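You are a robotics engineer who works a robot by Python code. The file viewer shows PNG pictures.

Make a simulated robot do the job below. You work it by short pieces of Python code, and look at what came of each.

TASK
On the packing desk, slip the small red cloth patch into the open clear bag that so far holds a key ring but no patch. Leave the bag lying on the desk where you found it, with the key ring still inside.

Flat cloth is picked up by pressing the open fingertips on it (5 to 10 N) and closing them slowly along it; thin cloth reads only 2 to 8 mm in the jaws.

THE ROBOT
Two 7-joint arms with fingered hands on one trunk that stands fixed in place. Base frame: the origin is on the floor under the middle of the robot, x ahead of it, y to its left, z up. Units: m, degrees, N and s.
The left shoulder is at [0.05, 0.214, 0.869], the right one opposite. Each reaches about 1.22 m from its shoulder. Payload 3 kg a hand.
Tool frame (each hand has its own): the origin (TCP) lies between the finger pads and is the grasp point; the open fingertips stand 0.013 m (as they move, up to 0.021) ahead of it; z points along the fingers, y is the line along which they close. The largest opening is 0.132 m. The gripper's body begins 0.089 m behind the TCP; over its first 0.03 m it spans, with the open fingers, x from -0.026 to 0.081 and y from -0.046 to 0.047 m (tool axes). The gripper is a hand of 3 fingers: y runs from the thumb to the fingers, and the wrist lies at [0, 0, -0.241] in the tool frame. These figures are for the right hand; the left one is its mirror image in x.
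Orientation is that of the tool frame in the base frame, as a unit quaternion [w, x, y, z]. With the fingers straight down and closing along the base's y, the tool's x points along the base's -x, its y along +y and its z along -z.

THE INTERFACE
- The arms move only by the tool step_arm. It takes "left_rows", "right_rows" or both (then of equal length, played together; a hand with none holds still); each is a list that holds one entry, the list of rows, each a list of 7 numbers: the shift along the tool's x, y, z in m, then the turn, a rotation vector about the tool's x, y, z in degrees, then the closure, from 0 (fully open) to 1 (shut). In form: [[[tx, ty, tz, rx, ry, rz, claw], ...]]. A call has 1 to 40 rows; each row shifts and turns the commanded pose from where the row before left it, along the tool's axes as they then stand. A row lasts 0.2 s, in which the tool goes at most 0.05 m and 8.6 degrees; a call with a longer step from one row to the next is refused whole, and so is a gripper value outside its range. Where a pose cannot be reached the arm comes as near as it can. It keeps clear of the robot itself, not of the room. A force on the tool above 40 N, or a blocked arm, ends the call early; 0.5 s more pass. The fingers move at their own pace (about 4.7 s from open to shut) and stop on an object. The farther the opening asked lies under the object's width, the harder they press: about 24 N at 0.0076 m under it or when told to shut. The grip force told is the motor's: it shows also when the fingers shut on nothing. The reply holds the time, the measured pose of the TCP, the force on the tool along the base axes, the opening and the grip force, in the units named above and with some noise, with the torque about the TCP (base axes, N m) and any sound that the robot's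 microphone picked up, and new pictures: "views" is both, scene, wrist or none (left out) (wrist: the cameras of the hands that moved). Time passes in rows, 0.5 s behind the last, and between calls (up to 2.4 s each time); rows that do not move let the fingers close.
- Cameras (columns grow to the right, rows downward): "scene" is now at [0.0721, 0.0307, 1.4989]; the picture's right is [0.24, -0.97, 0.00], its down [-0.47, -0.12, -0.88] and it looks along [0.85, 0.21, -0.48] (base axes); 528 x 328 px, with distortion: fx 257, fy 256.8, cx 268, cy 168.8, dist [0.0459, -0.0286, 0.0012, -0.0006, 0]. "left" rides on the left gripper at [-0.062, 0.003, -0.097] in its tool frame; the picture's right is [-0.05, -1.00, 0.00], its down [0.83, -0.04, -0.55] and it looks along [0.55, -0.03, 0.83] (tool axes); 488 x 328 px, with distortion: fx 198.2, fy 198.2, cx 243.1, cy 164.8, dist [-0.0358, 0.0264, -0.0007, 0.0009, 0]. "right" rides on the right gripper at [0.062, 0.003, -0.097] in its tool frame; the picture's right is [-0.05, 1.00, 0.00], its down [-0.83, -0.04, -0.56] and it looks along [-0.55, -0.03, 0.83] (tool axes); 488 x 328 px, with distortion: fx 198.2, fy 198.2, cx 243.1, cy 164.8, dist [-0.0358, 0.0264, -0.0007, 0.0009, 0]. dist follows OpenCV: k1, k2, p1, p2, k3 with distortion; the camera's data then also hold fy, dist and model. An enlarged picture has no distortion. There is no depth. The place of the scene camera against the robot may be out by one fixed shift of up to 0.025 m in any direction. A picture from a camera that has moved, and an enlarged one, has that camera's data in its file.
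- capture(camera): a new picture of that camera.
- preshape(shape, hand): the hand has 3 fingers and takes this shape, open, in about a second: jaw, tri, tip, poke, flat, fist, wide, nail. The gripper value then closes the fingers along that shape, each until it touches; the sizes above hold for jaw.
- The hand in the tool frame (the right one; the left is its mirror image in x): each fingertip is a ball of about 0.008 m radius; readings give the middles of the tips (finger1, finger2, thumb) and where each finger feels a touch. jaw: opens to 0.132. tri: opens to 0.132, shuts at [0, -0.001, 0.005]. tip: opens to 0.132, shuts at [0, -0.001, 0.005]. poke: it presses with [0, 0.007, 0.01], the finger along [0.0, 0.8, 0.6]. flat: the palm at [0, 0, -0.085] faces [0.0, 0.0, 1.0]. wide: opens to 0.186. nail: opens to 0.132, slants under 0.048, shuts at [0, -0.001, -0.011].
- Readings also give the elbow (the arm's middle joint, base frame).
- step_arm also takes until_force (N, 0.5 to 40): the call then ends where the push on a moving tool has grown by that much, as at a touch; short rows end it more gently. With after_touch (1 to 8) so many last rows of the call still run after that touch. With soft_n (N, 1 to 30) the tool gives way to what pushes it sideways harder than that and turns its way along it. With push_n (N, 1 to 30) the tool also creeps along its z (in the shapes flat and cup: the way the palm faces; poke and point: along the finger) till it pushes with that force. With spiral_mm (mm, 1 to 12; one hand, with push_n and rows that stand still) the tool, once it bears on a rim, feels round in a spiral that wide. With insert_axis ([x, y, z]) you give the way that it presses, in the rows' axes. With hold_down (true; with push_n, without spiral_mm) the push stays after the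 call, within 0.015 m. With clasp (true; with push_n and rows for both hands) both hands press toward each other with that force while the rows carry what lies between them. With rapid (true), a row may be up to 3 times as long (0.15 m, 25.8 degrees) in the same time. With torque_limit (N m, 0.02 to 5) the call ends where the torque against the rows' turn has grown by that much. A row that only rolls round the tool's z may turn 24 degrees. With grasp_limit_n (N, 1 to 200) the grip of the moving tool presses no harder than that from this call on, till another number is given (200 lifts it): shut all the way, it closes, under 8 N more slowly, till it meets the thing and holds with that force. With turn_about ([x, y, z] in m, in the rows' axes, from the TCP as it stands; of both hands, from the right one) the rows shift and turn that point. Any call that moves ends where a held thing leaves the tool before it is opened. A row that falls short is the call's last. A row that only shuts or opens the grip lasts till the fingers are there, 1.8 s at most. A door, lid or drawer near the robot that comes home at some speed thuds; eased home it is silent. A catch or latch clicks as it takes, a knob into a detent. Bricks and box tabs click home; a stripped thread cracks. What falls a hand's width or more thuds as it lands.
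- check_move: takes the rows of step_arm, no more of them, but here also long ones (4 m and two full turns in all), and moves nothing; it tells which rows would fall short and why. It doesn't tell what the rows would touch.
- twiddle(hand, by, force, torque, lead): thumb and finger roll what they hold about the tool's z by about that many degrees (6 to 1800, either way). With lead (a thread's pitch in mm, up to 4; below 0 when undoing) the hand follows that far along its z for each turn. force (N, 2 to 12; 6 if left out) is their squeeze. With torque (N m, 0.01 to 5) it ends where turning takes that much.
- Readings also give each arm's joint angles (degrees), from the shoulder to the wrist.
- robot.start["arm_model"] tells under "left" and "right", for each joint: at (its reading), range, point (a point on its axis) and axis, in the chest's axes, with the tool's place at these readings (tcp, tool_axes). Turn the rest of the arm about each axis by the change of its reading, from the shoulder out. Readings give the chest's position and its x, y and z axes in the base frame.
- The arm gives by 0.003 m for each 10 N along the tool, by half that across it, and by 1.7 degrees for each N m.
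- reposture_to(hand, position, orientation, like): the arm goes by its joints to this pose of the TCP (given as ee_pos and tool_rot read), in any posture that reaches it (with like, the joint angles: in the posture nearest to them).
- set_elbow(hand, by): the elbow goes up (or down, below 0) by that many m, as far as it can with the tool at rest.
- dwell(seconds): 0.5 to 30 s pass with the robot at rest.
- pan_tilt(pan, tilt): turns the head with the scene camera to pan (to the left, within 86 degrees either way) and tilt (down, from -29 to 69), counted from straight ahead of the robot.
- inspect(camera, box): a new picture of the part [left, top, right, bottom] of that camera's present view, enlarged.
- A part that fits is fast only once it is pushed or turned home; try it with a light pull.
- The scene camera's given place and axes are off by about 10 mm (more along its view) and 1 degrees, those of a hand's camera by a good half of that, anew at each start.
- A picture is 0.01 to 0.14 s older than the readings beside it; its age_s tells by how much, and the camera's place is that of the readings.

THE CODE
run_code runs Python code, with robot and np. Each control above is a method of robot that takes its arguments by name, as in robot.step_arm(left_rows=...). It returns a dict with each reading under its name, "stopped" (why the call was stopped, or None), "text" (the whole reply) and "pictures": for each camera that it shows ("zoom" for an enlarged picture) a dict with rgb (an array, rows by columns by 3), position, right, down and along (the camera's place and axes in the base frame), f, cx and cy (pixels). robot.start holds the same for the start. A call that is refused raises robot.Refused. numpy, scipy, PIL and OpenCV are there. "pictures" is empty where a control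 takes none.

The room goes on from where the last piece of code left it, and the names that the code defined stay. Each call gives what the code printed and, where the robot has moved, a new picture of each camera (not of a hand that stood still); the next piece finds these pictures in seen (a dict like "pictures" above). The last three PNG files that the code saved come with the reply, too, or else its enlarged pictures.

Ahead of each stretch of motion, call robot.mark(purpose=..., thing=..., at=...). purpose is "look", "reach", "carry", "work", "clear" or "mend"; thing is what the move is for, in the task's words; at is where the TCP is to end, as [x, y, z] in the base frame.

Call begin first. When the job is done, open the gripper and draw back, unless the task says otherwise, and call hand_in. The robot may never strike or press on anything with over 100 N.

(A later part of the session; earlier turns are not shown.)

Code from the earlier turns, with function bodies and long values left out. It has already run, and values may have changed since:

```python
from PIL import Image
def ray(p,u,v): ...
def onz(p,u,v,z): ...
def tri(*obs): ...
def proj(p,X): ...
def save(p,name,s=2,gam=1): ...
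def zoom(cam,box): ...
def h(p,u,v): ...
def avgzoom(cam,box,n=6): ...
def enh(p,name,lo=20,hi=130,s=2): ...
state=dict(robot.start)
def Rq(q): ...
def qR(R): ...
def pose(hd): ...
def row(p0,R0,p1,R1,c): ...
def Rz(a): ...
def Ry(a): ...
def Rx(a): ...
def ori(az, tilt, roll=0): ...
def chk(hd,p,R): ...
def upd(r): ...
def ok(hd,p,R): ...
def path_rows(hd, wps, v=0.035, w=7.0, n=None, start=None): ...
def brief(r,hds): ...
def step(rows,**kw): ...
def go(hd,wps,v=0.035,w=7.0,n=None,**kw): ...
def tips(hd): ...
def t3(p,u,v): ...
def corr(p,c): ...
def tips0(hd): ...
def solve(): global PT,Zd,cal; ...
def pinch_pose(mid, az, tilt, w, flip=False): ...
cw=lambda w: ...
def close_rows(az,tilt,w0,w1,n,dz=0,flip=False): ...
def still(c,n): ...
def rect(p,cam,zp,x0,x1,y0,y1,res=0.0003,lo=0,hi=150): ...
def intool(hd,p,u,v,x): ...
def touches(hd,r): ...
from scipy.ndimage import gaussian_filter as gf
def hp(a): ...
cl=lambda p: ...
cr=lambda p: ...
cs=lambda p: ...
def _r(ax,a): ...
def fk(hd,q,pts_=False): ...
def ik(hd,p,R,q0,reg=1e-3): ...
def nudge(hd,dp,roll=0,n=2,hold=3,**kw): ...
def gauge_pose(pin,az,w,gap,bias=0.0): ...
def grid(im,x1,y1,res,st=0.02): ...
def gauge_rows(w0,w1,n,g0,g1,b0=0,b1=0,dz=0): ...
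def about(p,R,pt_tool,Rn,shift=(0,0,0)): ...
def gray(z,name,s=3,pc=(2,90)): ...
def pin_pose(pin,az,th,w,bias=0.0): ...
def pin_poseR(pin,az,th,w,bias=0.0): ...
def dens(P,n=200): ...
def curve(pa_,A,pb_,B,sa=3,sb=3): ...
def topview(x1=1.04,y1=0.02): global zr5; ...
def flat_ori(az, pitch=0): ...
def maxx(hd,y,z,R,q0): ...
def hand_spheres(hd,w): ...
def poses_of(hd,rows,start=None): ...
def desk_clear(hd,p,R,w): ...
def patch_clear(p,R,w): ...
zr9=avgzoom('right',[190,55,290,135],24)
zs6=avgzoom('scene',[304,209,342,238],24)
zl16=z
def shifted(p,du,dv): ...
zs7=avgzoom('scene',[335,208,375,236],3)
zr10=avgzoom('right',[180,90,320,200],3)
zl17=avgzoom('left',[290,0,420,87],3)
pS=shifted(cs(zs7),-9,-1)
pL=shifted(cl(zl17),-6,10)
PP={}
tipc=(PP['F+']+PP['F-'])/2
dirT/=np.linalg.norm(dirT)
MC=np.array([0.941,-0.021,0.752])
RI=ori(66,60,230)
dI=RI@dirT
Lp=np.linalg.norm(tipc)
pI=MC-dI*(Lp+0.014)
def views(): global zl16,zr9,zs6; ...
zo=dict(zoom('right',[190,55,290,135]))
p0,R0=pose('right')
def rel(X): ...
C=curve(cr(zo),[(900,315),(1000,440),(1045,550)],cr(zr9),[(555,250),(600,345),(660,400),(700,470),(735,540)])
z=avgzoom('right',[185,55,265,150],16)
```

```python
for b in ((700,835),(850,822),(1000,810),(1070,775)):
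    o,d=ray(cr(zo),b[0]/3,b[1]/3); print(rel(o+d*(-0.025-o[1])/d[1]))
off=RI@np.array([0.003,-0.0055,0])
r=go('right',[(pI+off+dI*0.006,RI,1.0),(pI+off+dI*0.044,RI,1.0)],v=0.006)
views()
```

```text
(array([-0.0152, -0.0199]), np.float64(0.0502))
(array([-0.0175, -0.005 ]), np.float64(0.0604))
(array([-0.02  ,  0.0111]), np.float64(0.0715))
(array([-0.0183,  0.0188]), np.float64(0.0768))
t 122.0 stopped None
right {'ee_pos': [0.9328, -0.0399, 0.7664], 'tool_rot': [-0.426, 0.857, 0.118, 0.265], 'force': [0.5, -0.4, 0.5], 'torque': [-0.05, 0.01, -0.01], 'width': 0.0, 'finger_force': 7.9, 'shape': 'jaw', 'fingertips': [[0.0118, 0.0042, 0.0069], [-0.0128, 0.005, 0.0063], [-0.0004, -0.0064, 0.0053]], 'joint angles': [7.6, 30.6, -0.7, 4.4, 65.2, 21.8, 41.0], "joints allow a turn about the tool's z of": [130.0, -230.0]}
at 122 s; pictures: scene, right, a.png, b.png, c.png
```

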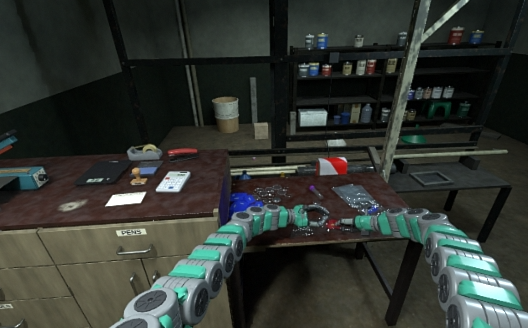

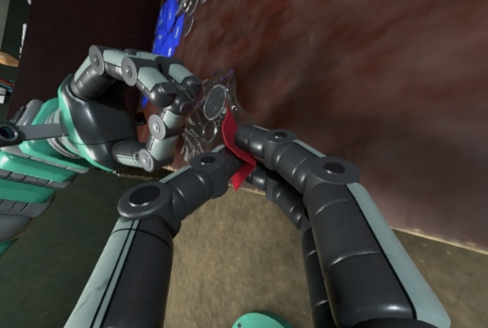

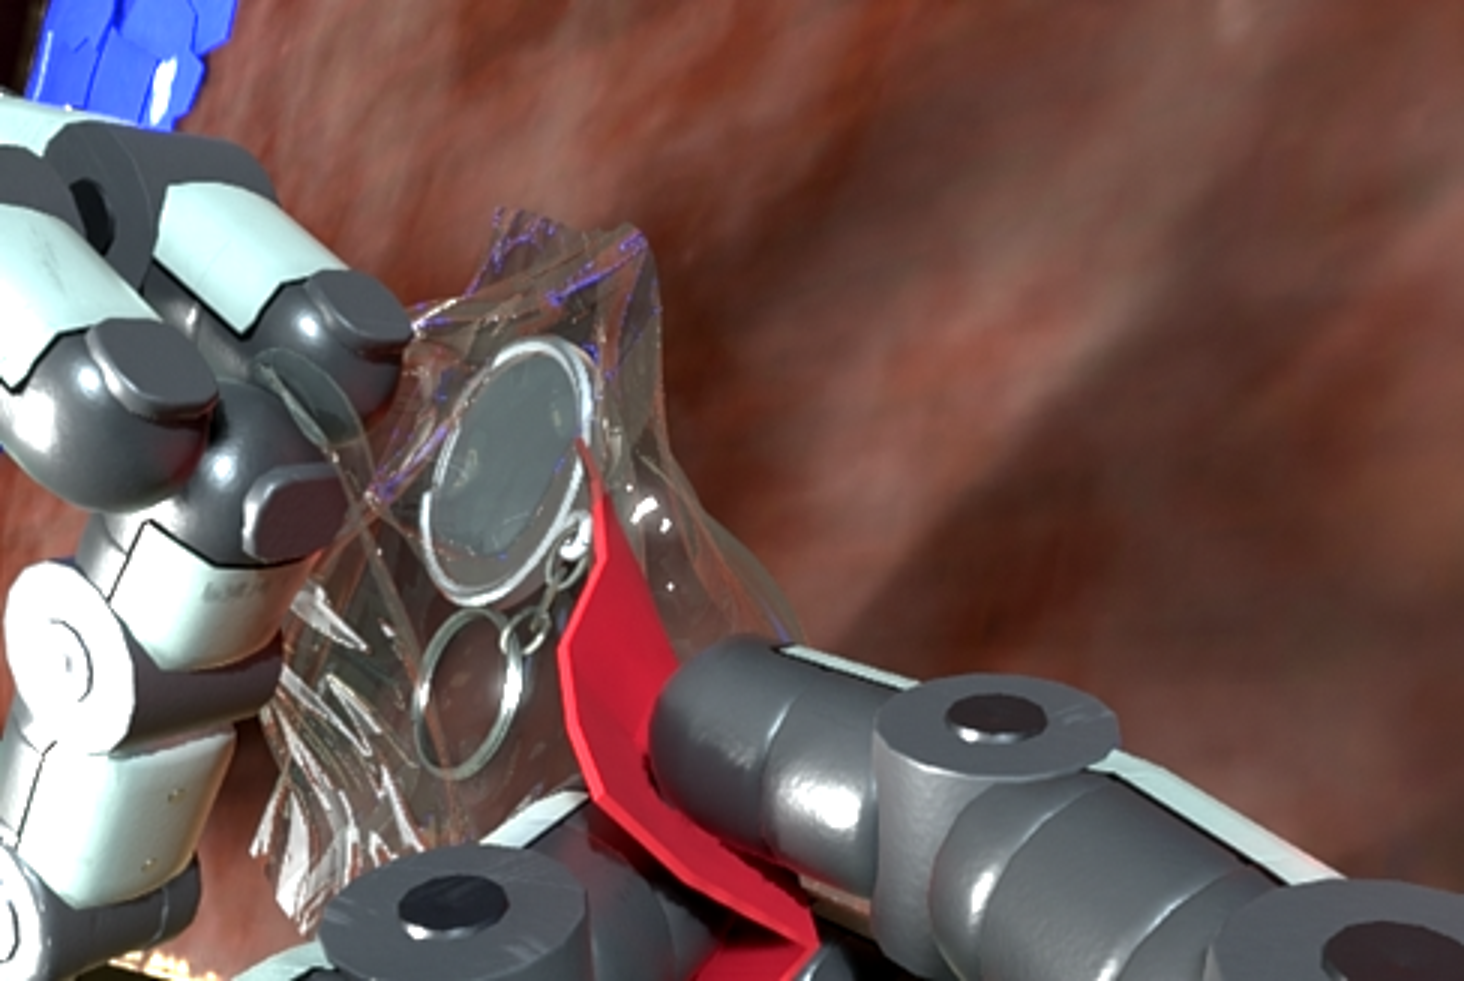

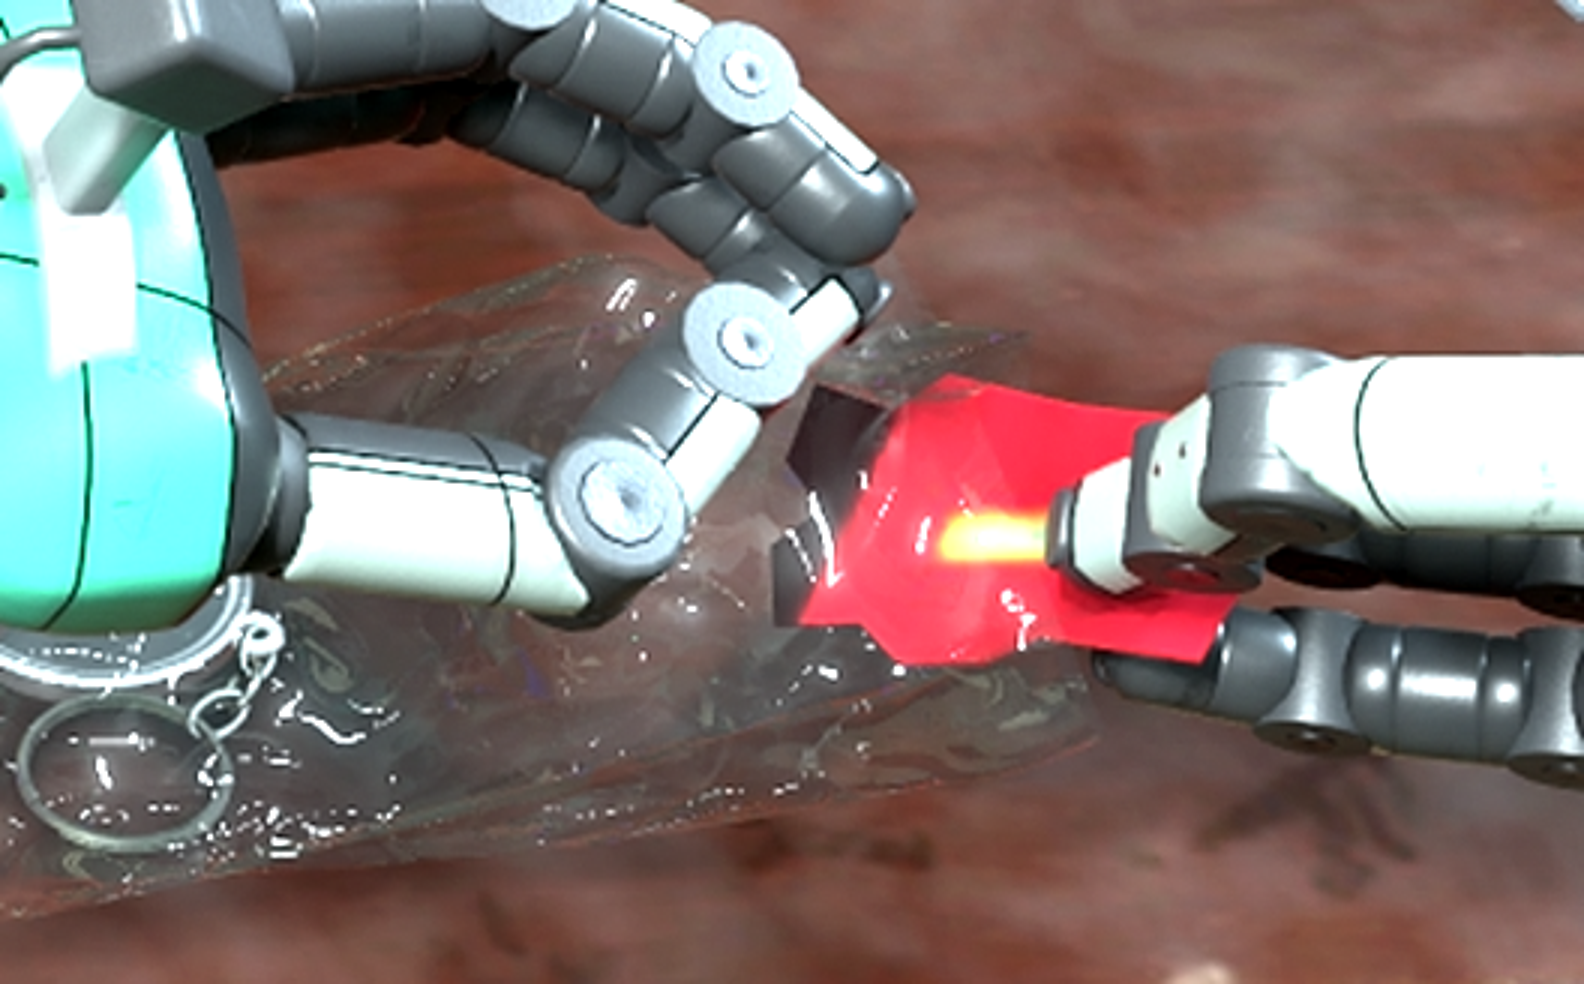

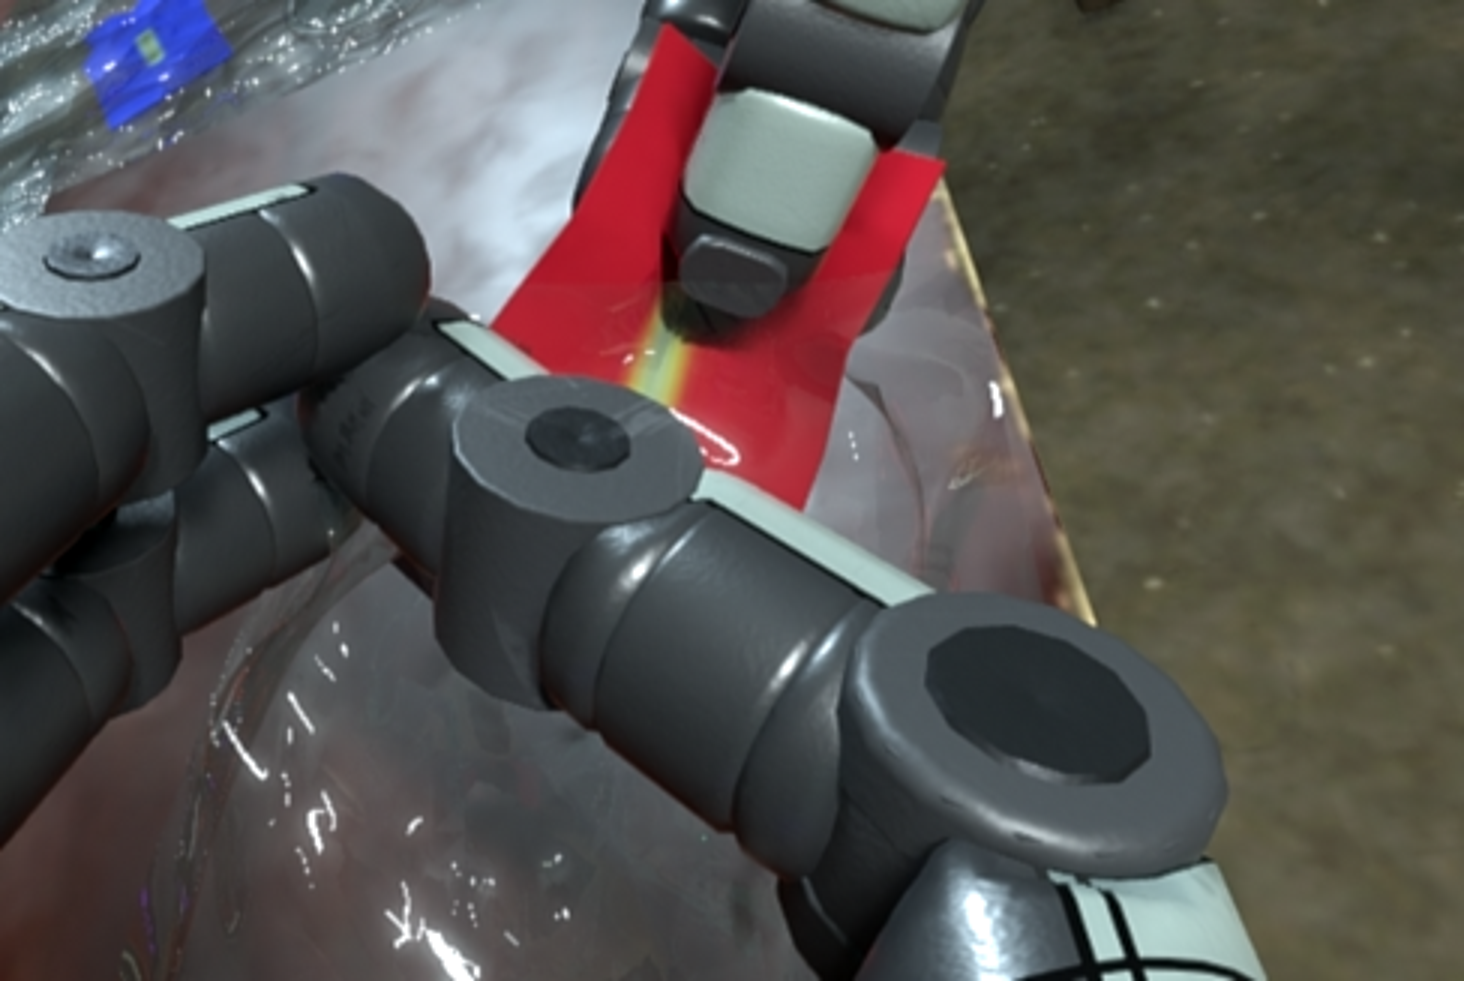

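```python
z=avgzoom('right',[190,80,270,140],12); enh(z,'a.png',10,130,s=3)
z=avgzoom('scene',[320,212,344,234],12); enh(z,'b.png',10,150,s=3)
```

```text
at 122 s; pictures: a.png, b.png
```

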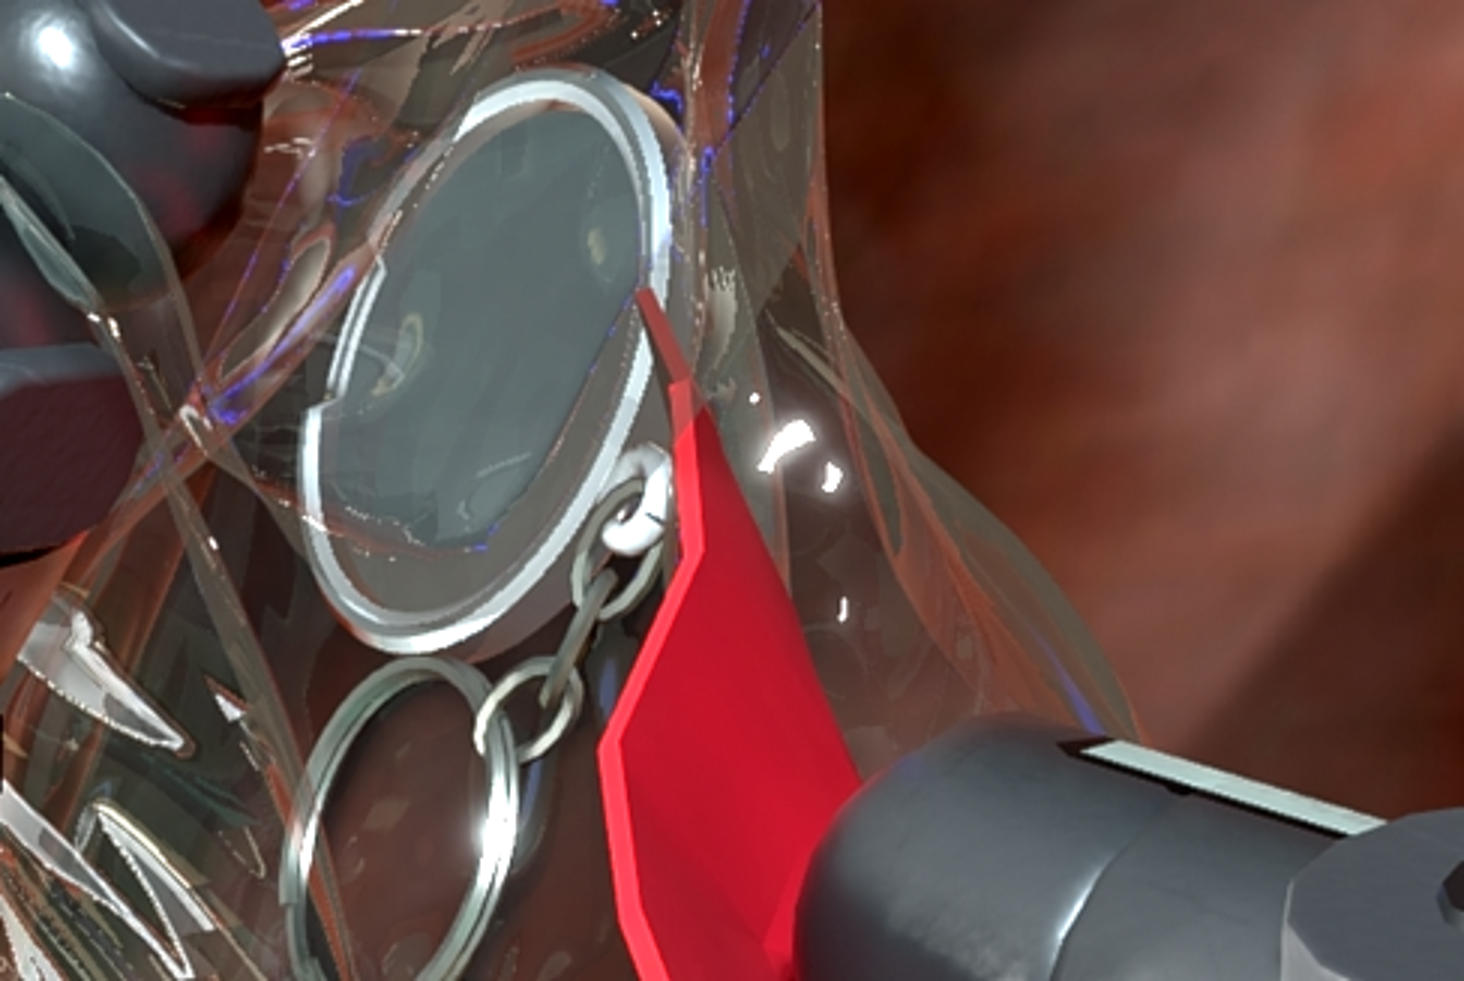

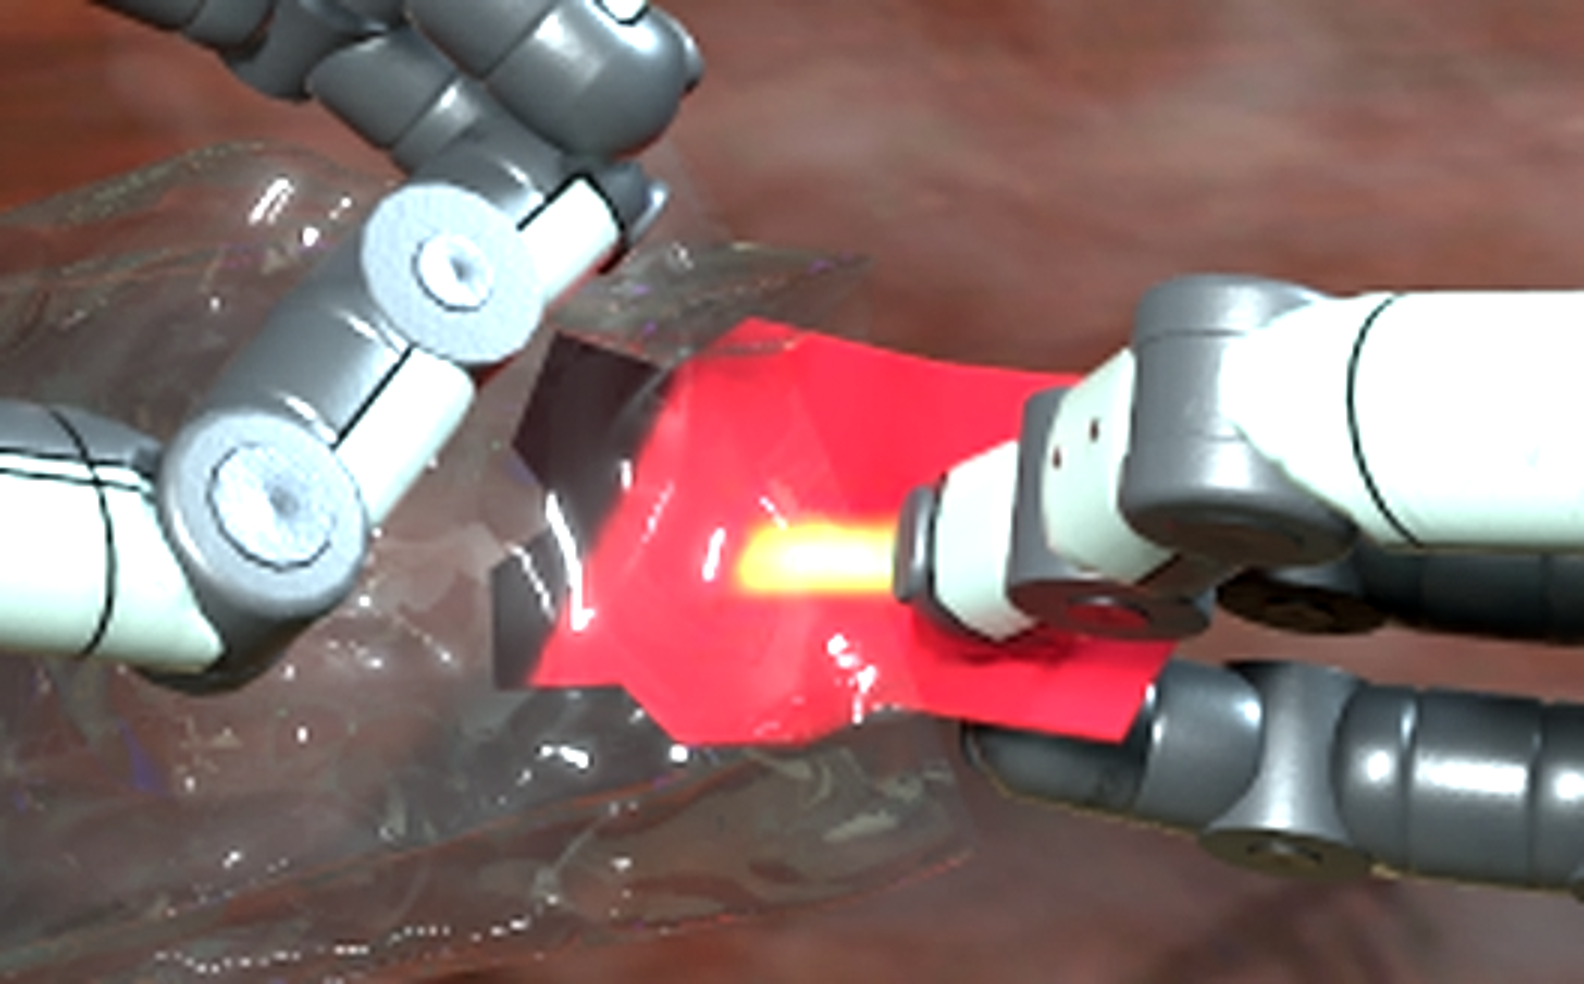

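```python
def edges(z,name,s=3,g=1.0,top=0.035):
    a=np.log(z['avg']+12.0); m=0
    for ch in range(3):
        m=m+gf(a[...,ch],g,order=(0,1))**2+gf(a[...,ch],g,order=(1,0))**2
    m=np.sqrt(m/3); im=255-np.clip(m/top,0,1)*255
    Image.fromarray(im.astype(np.uint8)).resize((im.shape[1]*s,im.shape[0]*s),Image.BICUBIC).save(name)
zA=avgzoom('right',[160,60,290,175],24); edges(zA,'a.png',g=0.8,top=0.06)
zB=avgzoom('scene',[300,207,352,239],24); edges(zB,'b.png',g=0.8,top=0.06)
zC=avgzoom('left',[250,115,380,215],24); edges(zC,'c.png',g=0.8,top=0.025)
```

```text
at 122 s; pictures: a.png, b.png, c.png
```

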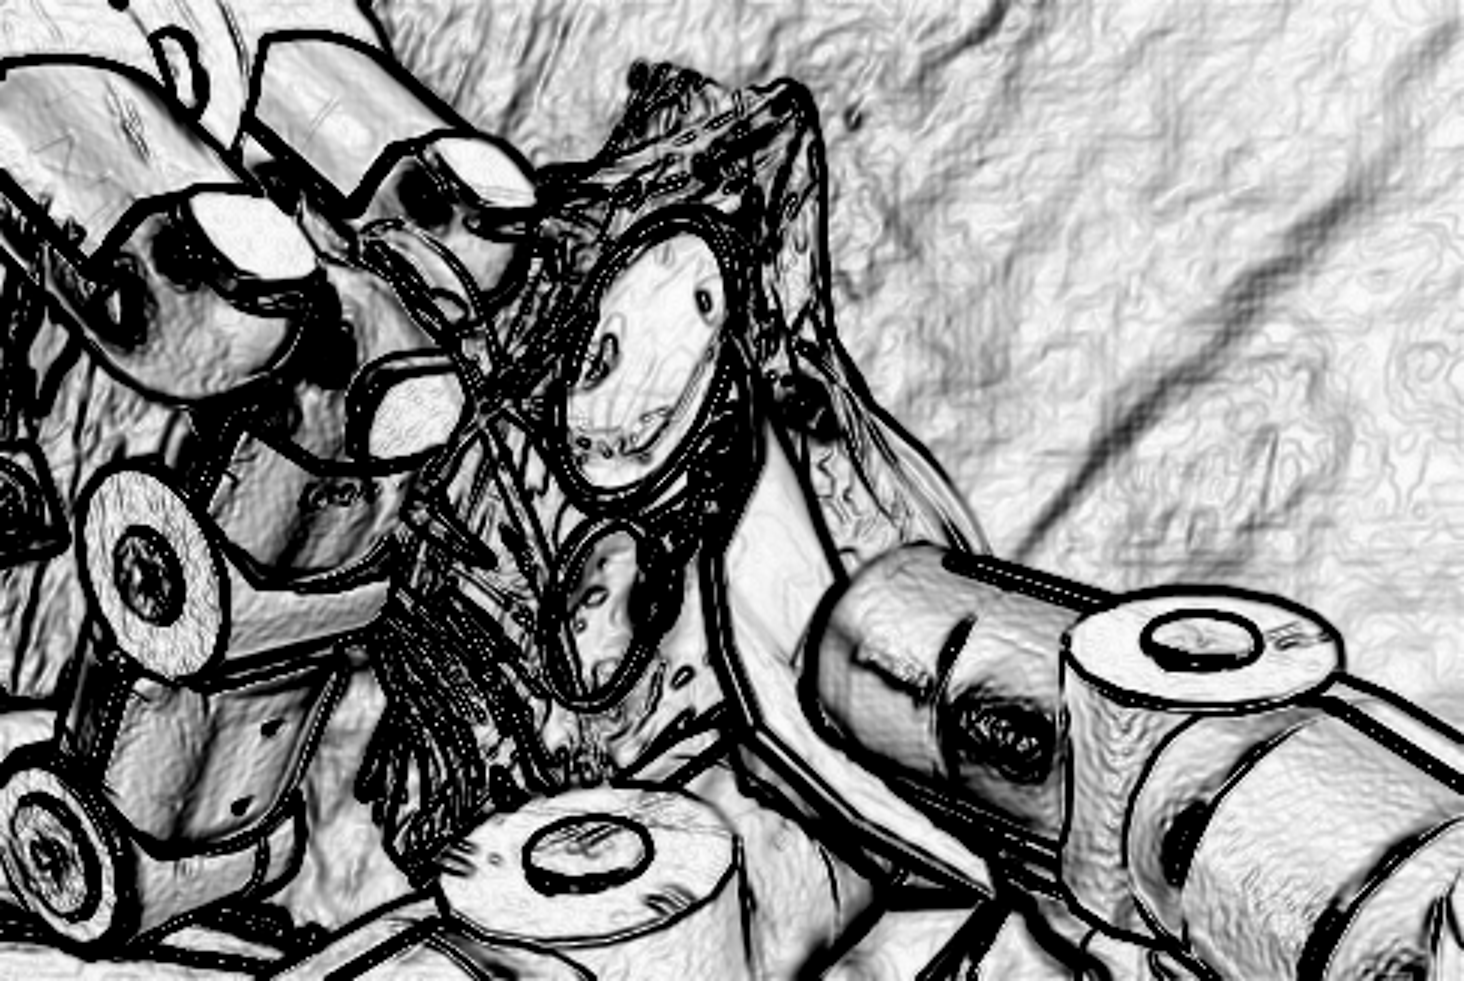

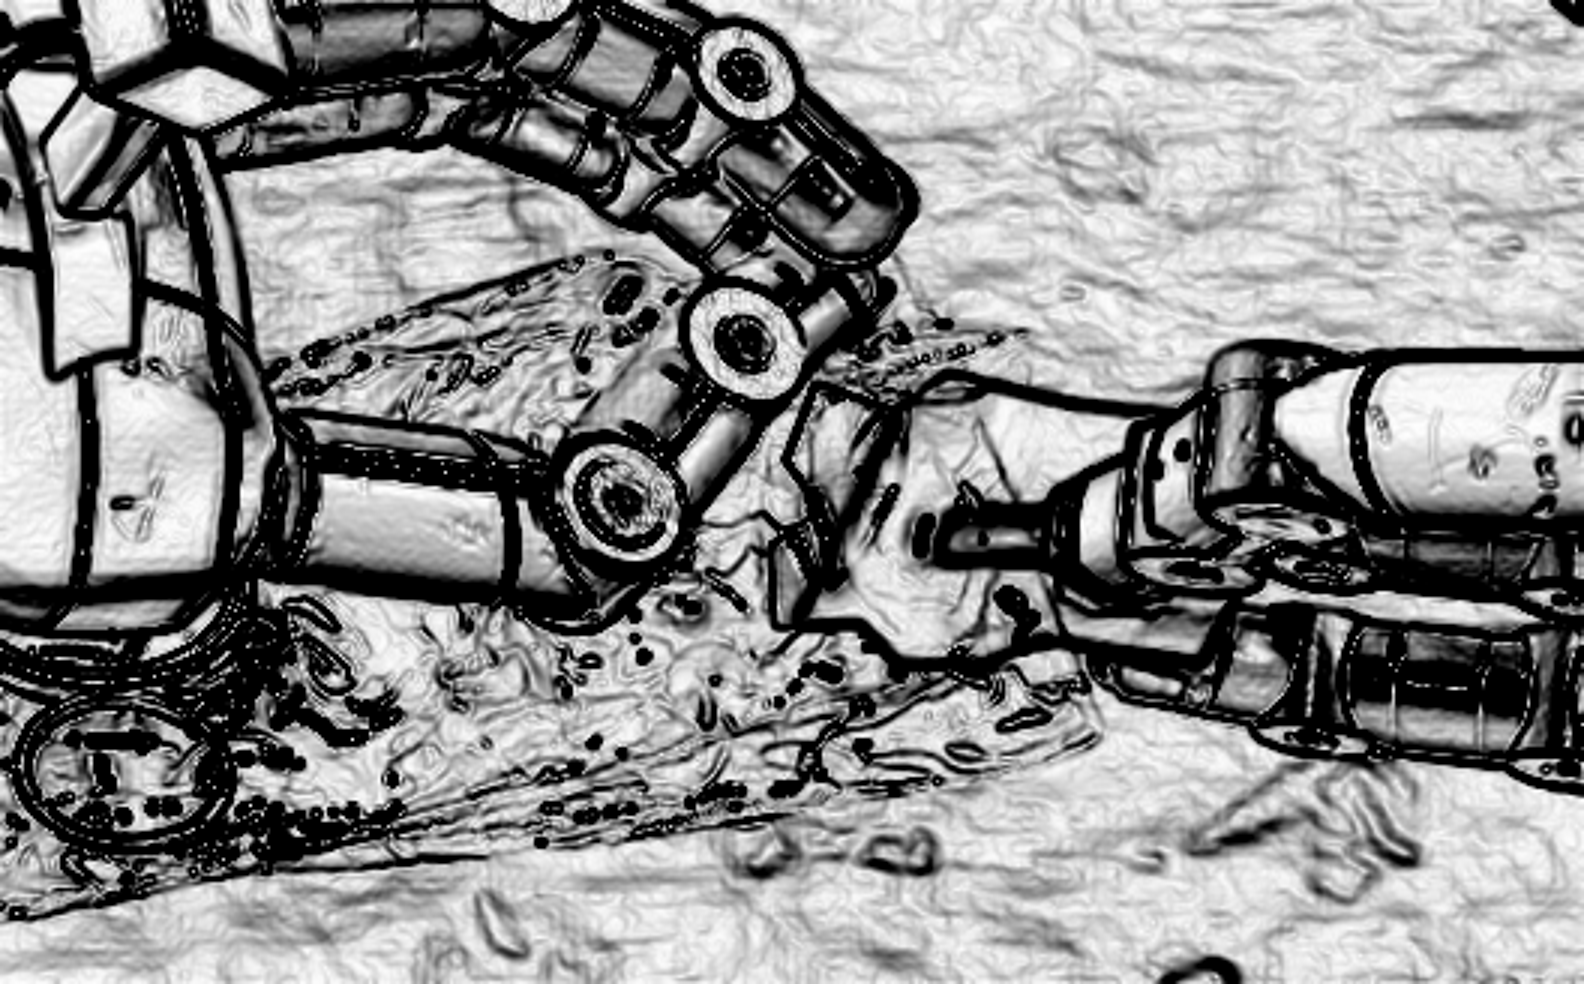

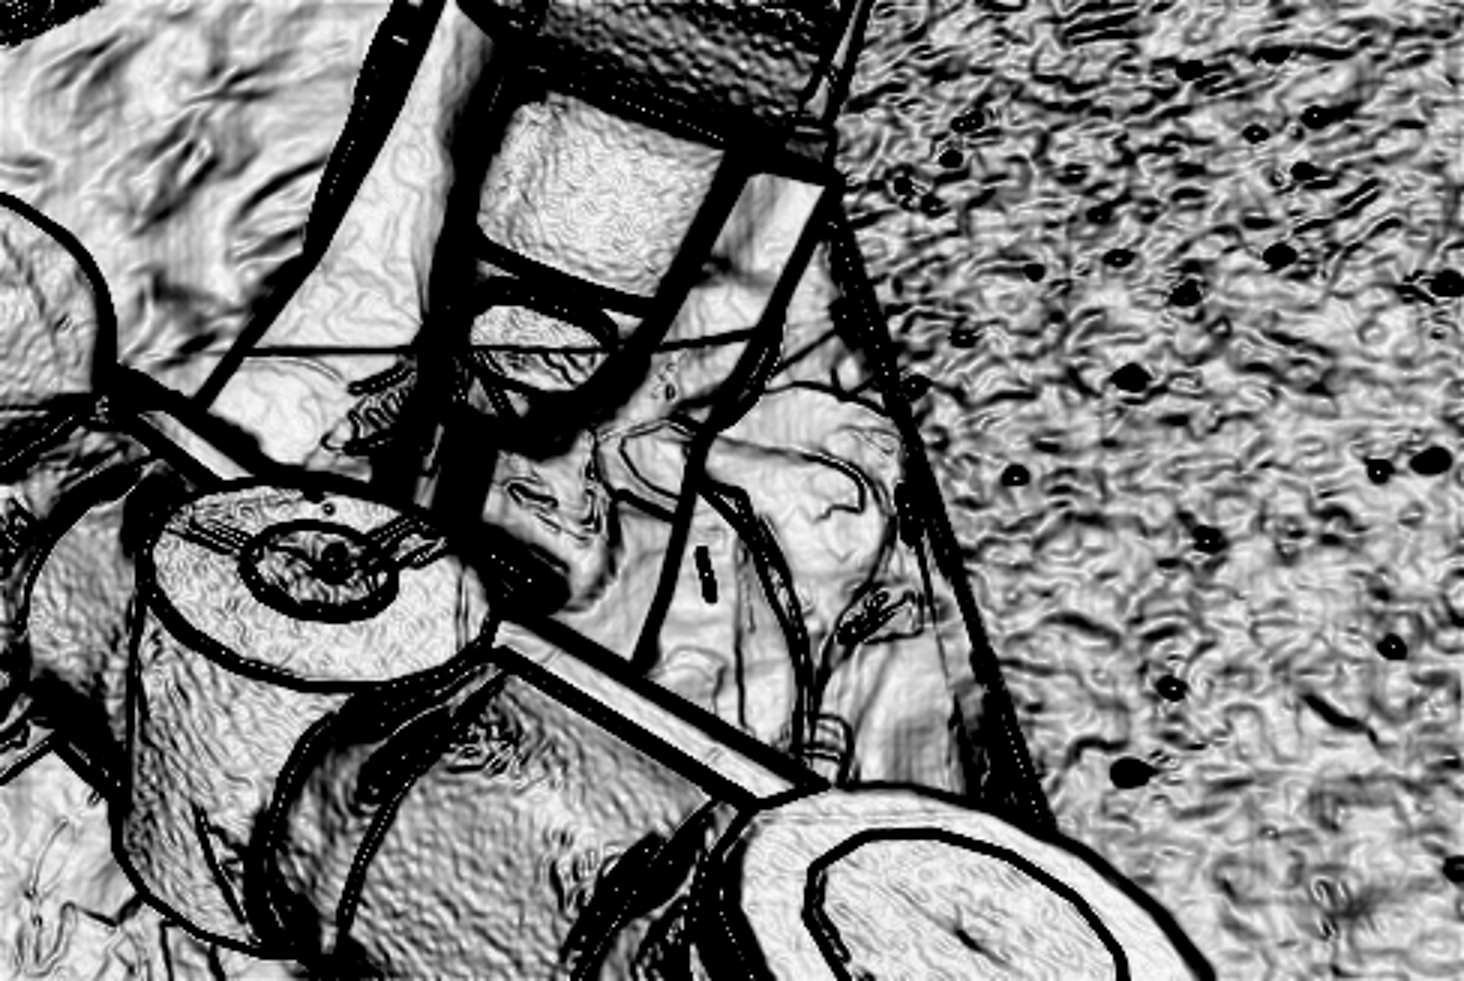

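```python
import inspect as _i
print(pose('left'), pose('right'))
views()
```

```text
(array([0.9473, 0.0165, 0.792 ]), array([[ 0.35162336,  0.81514359,  0.46032809],
       [ 0.36350244,  0.33425746, -0.86956191],
       [-0.86268592,  0.47308866, -0.17877395]])) (array([ 0.9328, -0.0399,  0.7664]), array([[ 0.83171445,  0.42800033,  0.35364783],
       [-0.02352626, -0.60922892,  0.79264534],
       [ 0.55470495, -0.6675746 , -0.49663525]]))
at 122 s; pictures: a.png, b.png, c.png
```

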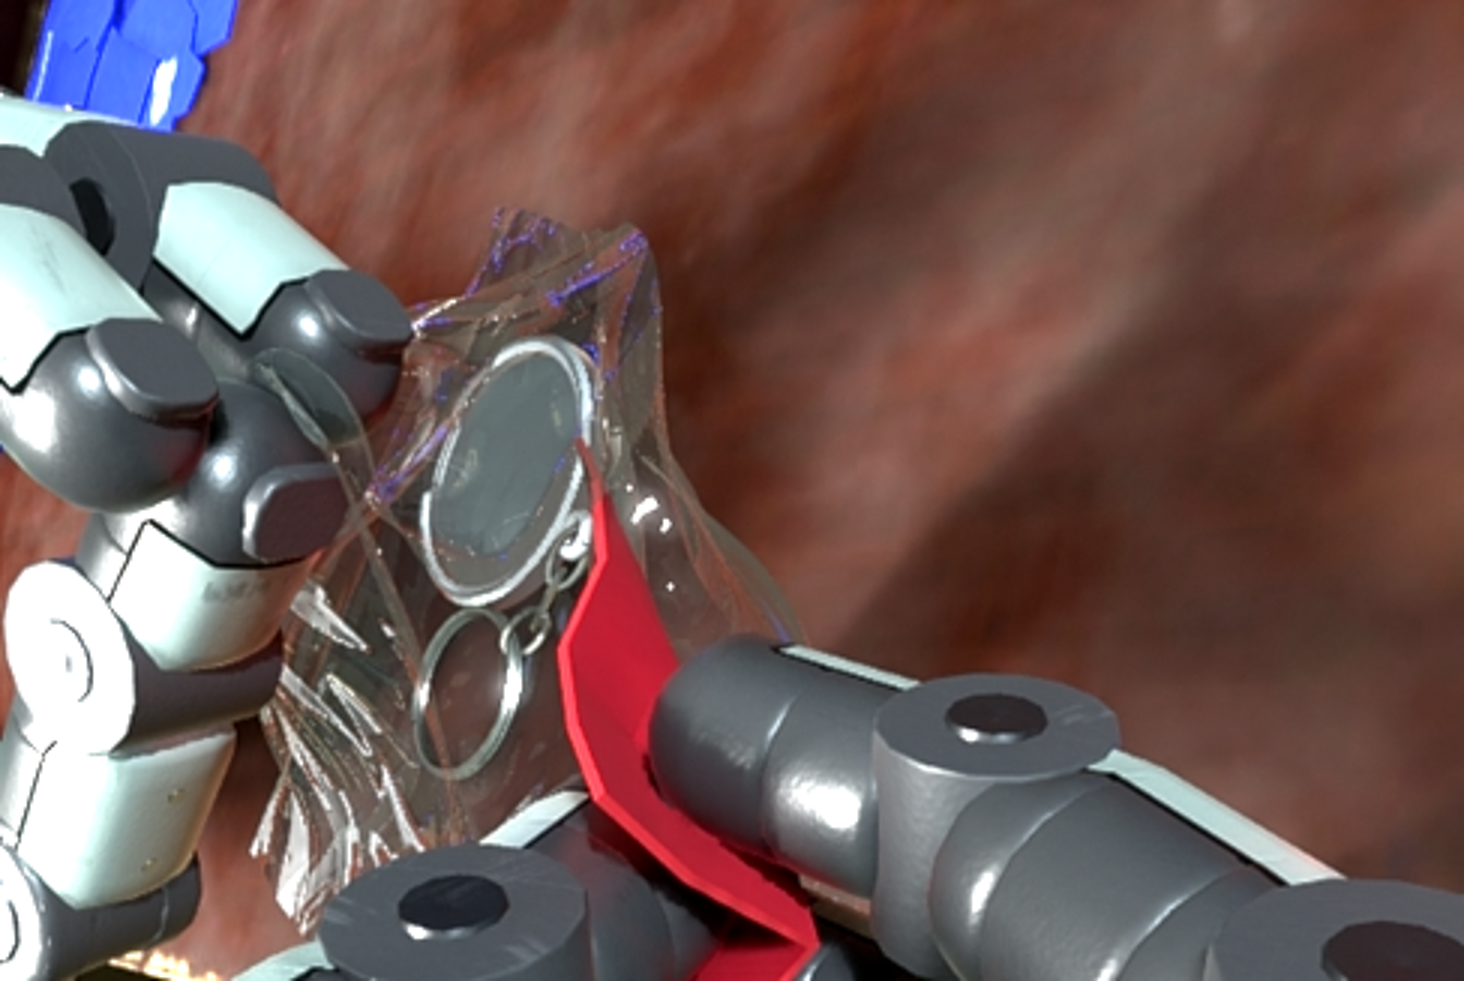

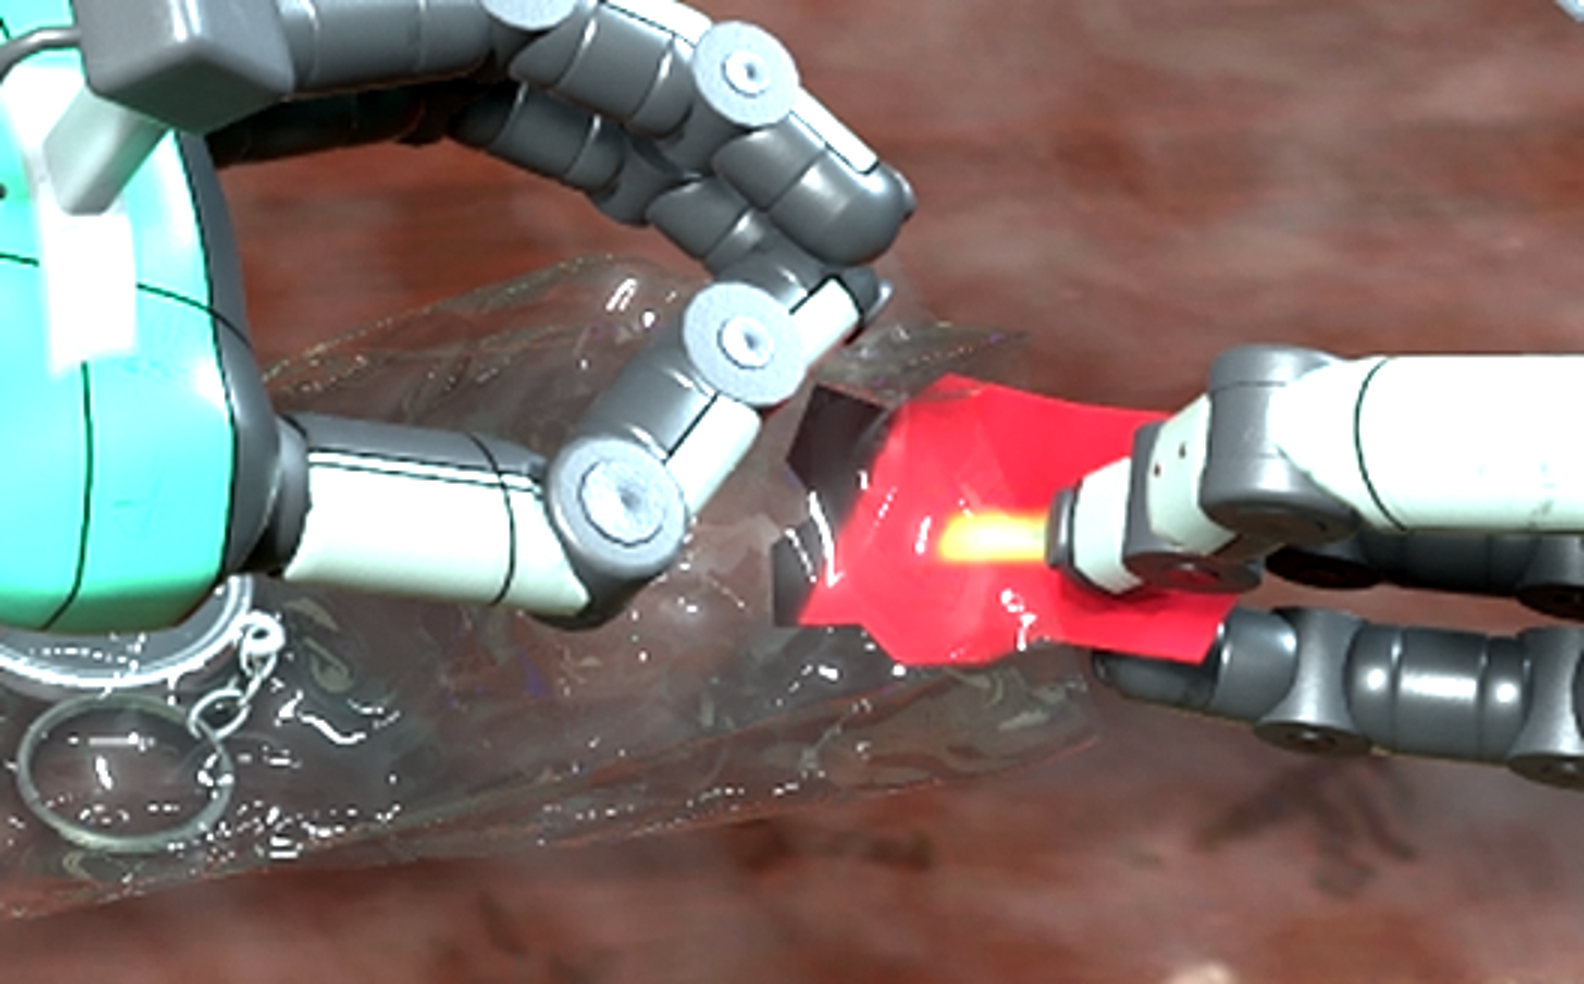

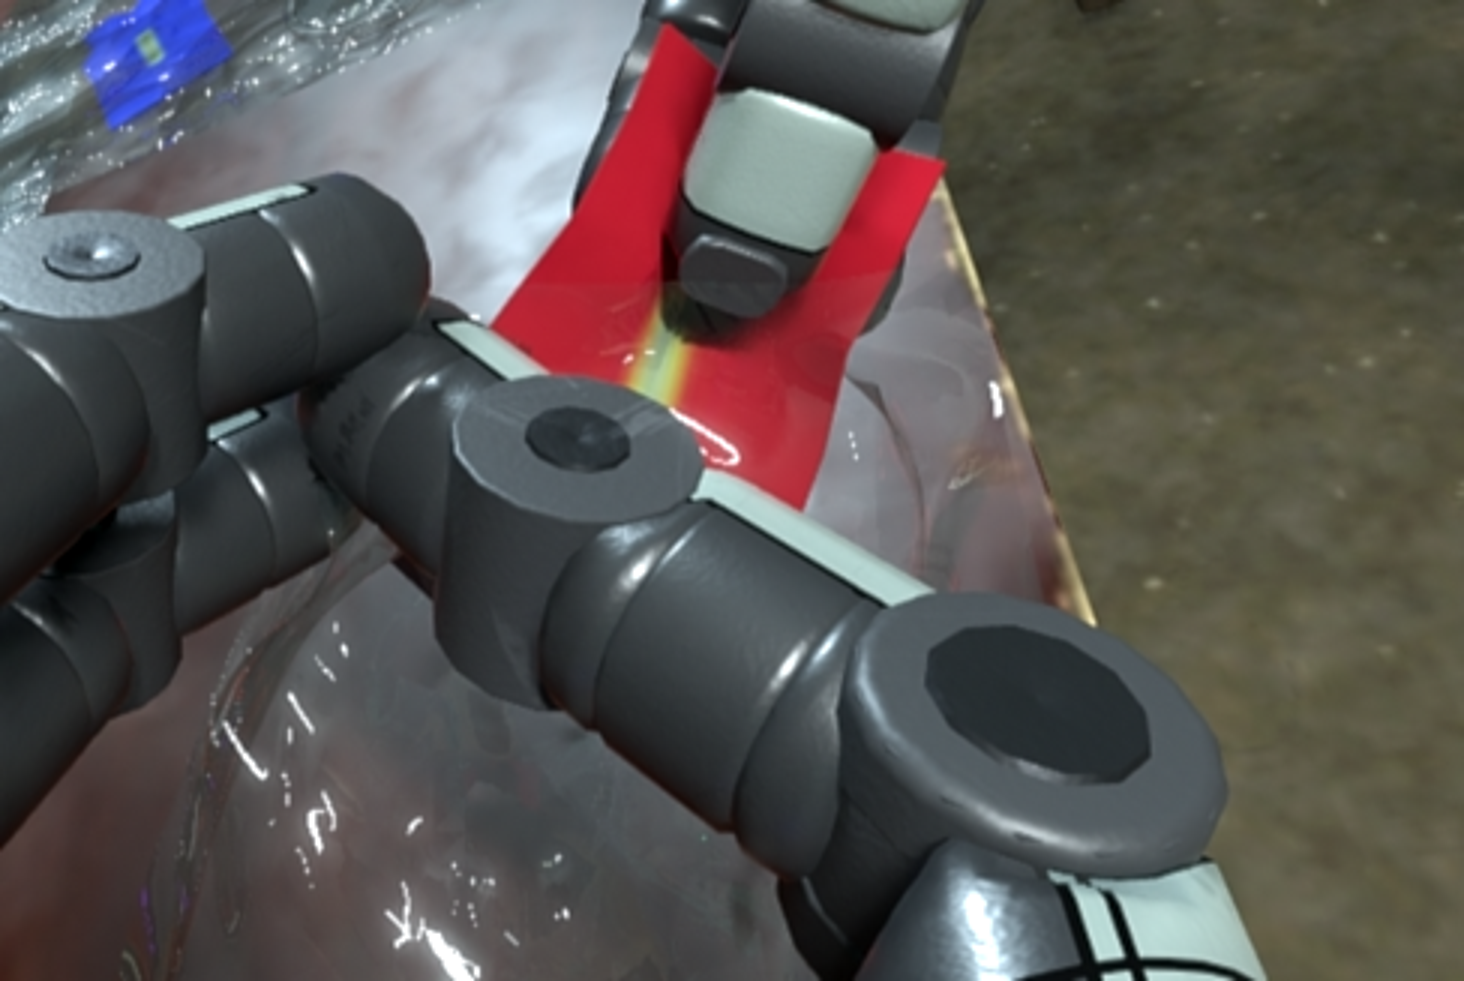

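```python
zA=avgzoom('scene',[255,185,375,260],6); enh(zA,'a.png',10,170,s=3)
zB=avgzoom('right',[190,65,270,145],10); enh(zB,'b.png',20,110,s=3)
zC=avgzoom('scene',[318,212,346,236],12); enh(zC,'c.png',25,110,s=3)
print(PP, dirT, dI, MC)
```

```text
{'F+': array([ 0.02210764, -0.01208523,  0.05227354]), 'F-': array([-0.01252949, -0.00989046,  0.05624723]), 'neck': array([ 0.00477492, -0.00905136,  0.05153965]), 'S+': array([ 0.02356226, -0.00849541,  0.03256583]), 'S-': array([-0.01714248, -0.0063773 ,  0.03672899]), 'R-': array([-0.017431  , -0.00320949, -0.0094621 ])} [ 0.0861832  -0.19773521  0.97645954] [ 0.33022257  0.89186682 -0.30907384] [ 0.941 -0.021  0.752]
at 122 s; pictures: a.png, b.png, c.png
```

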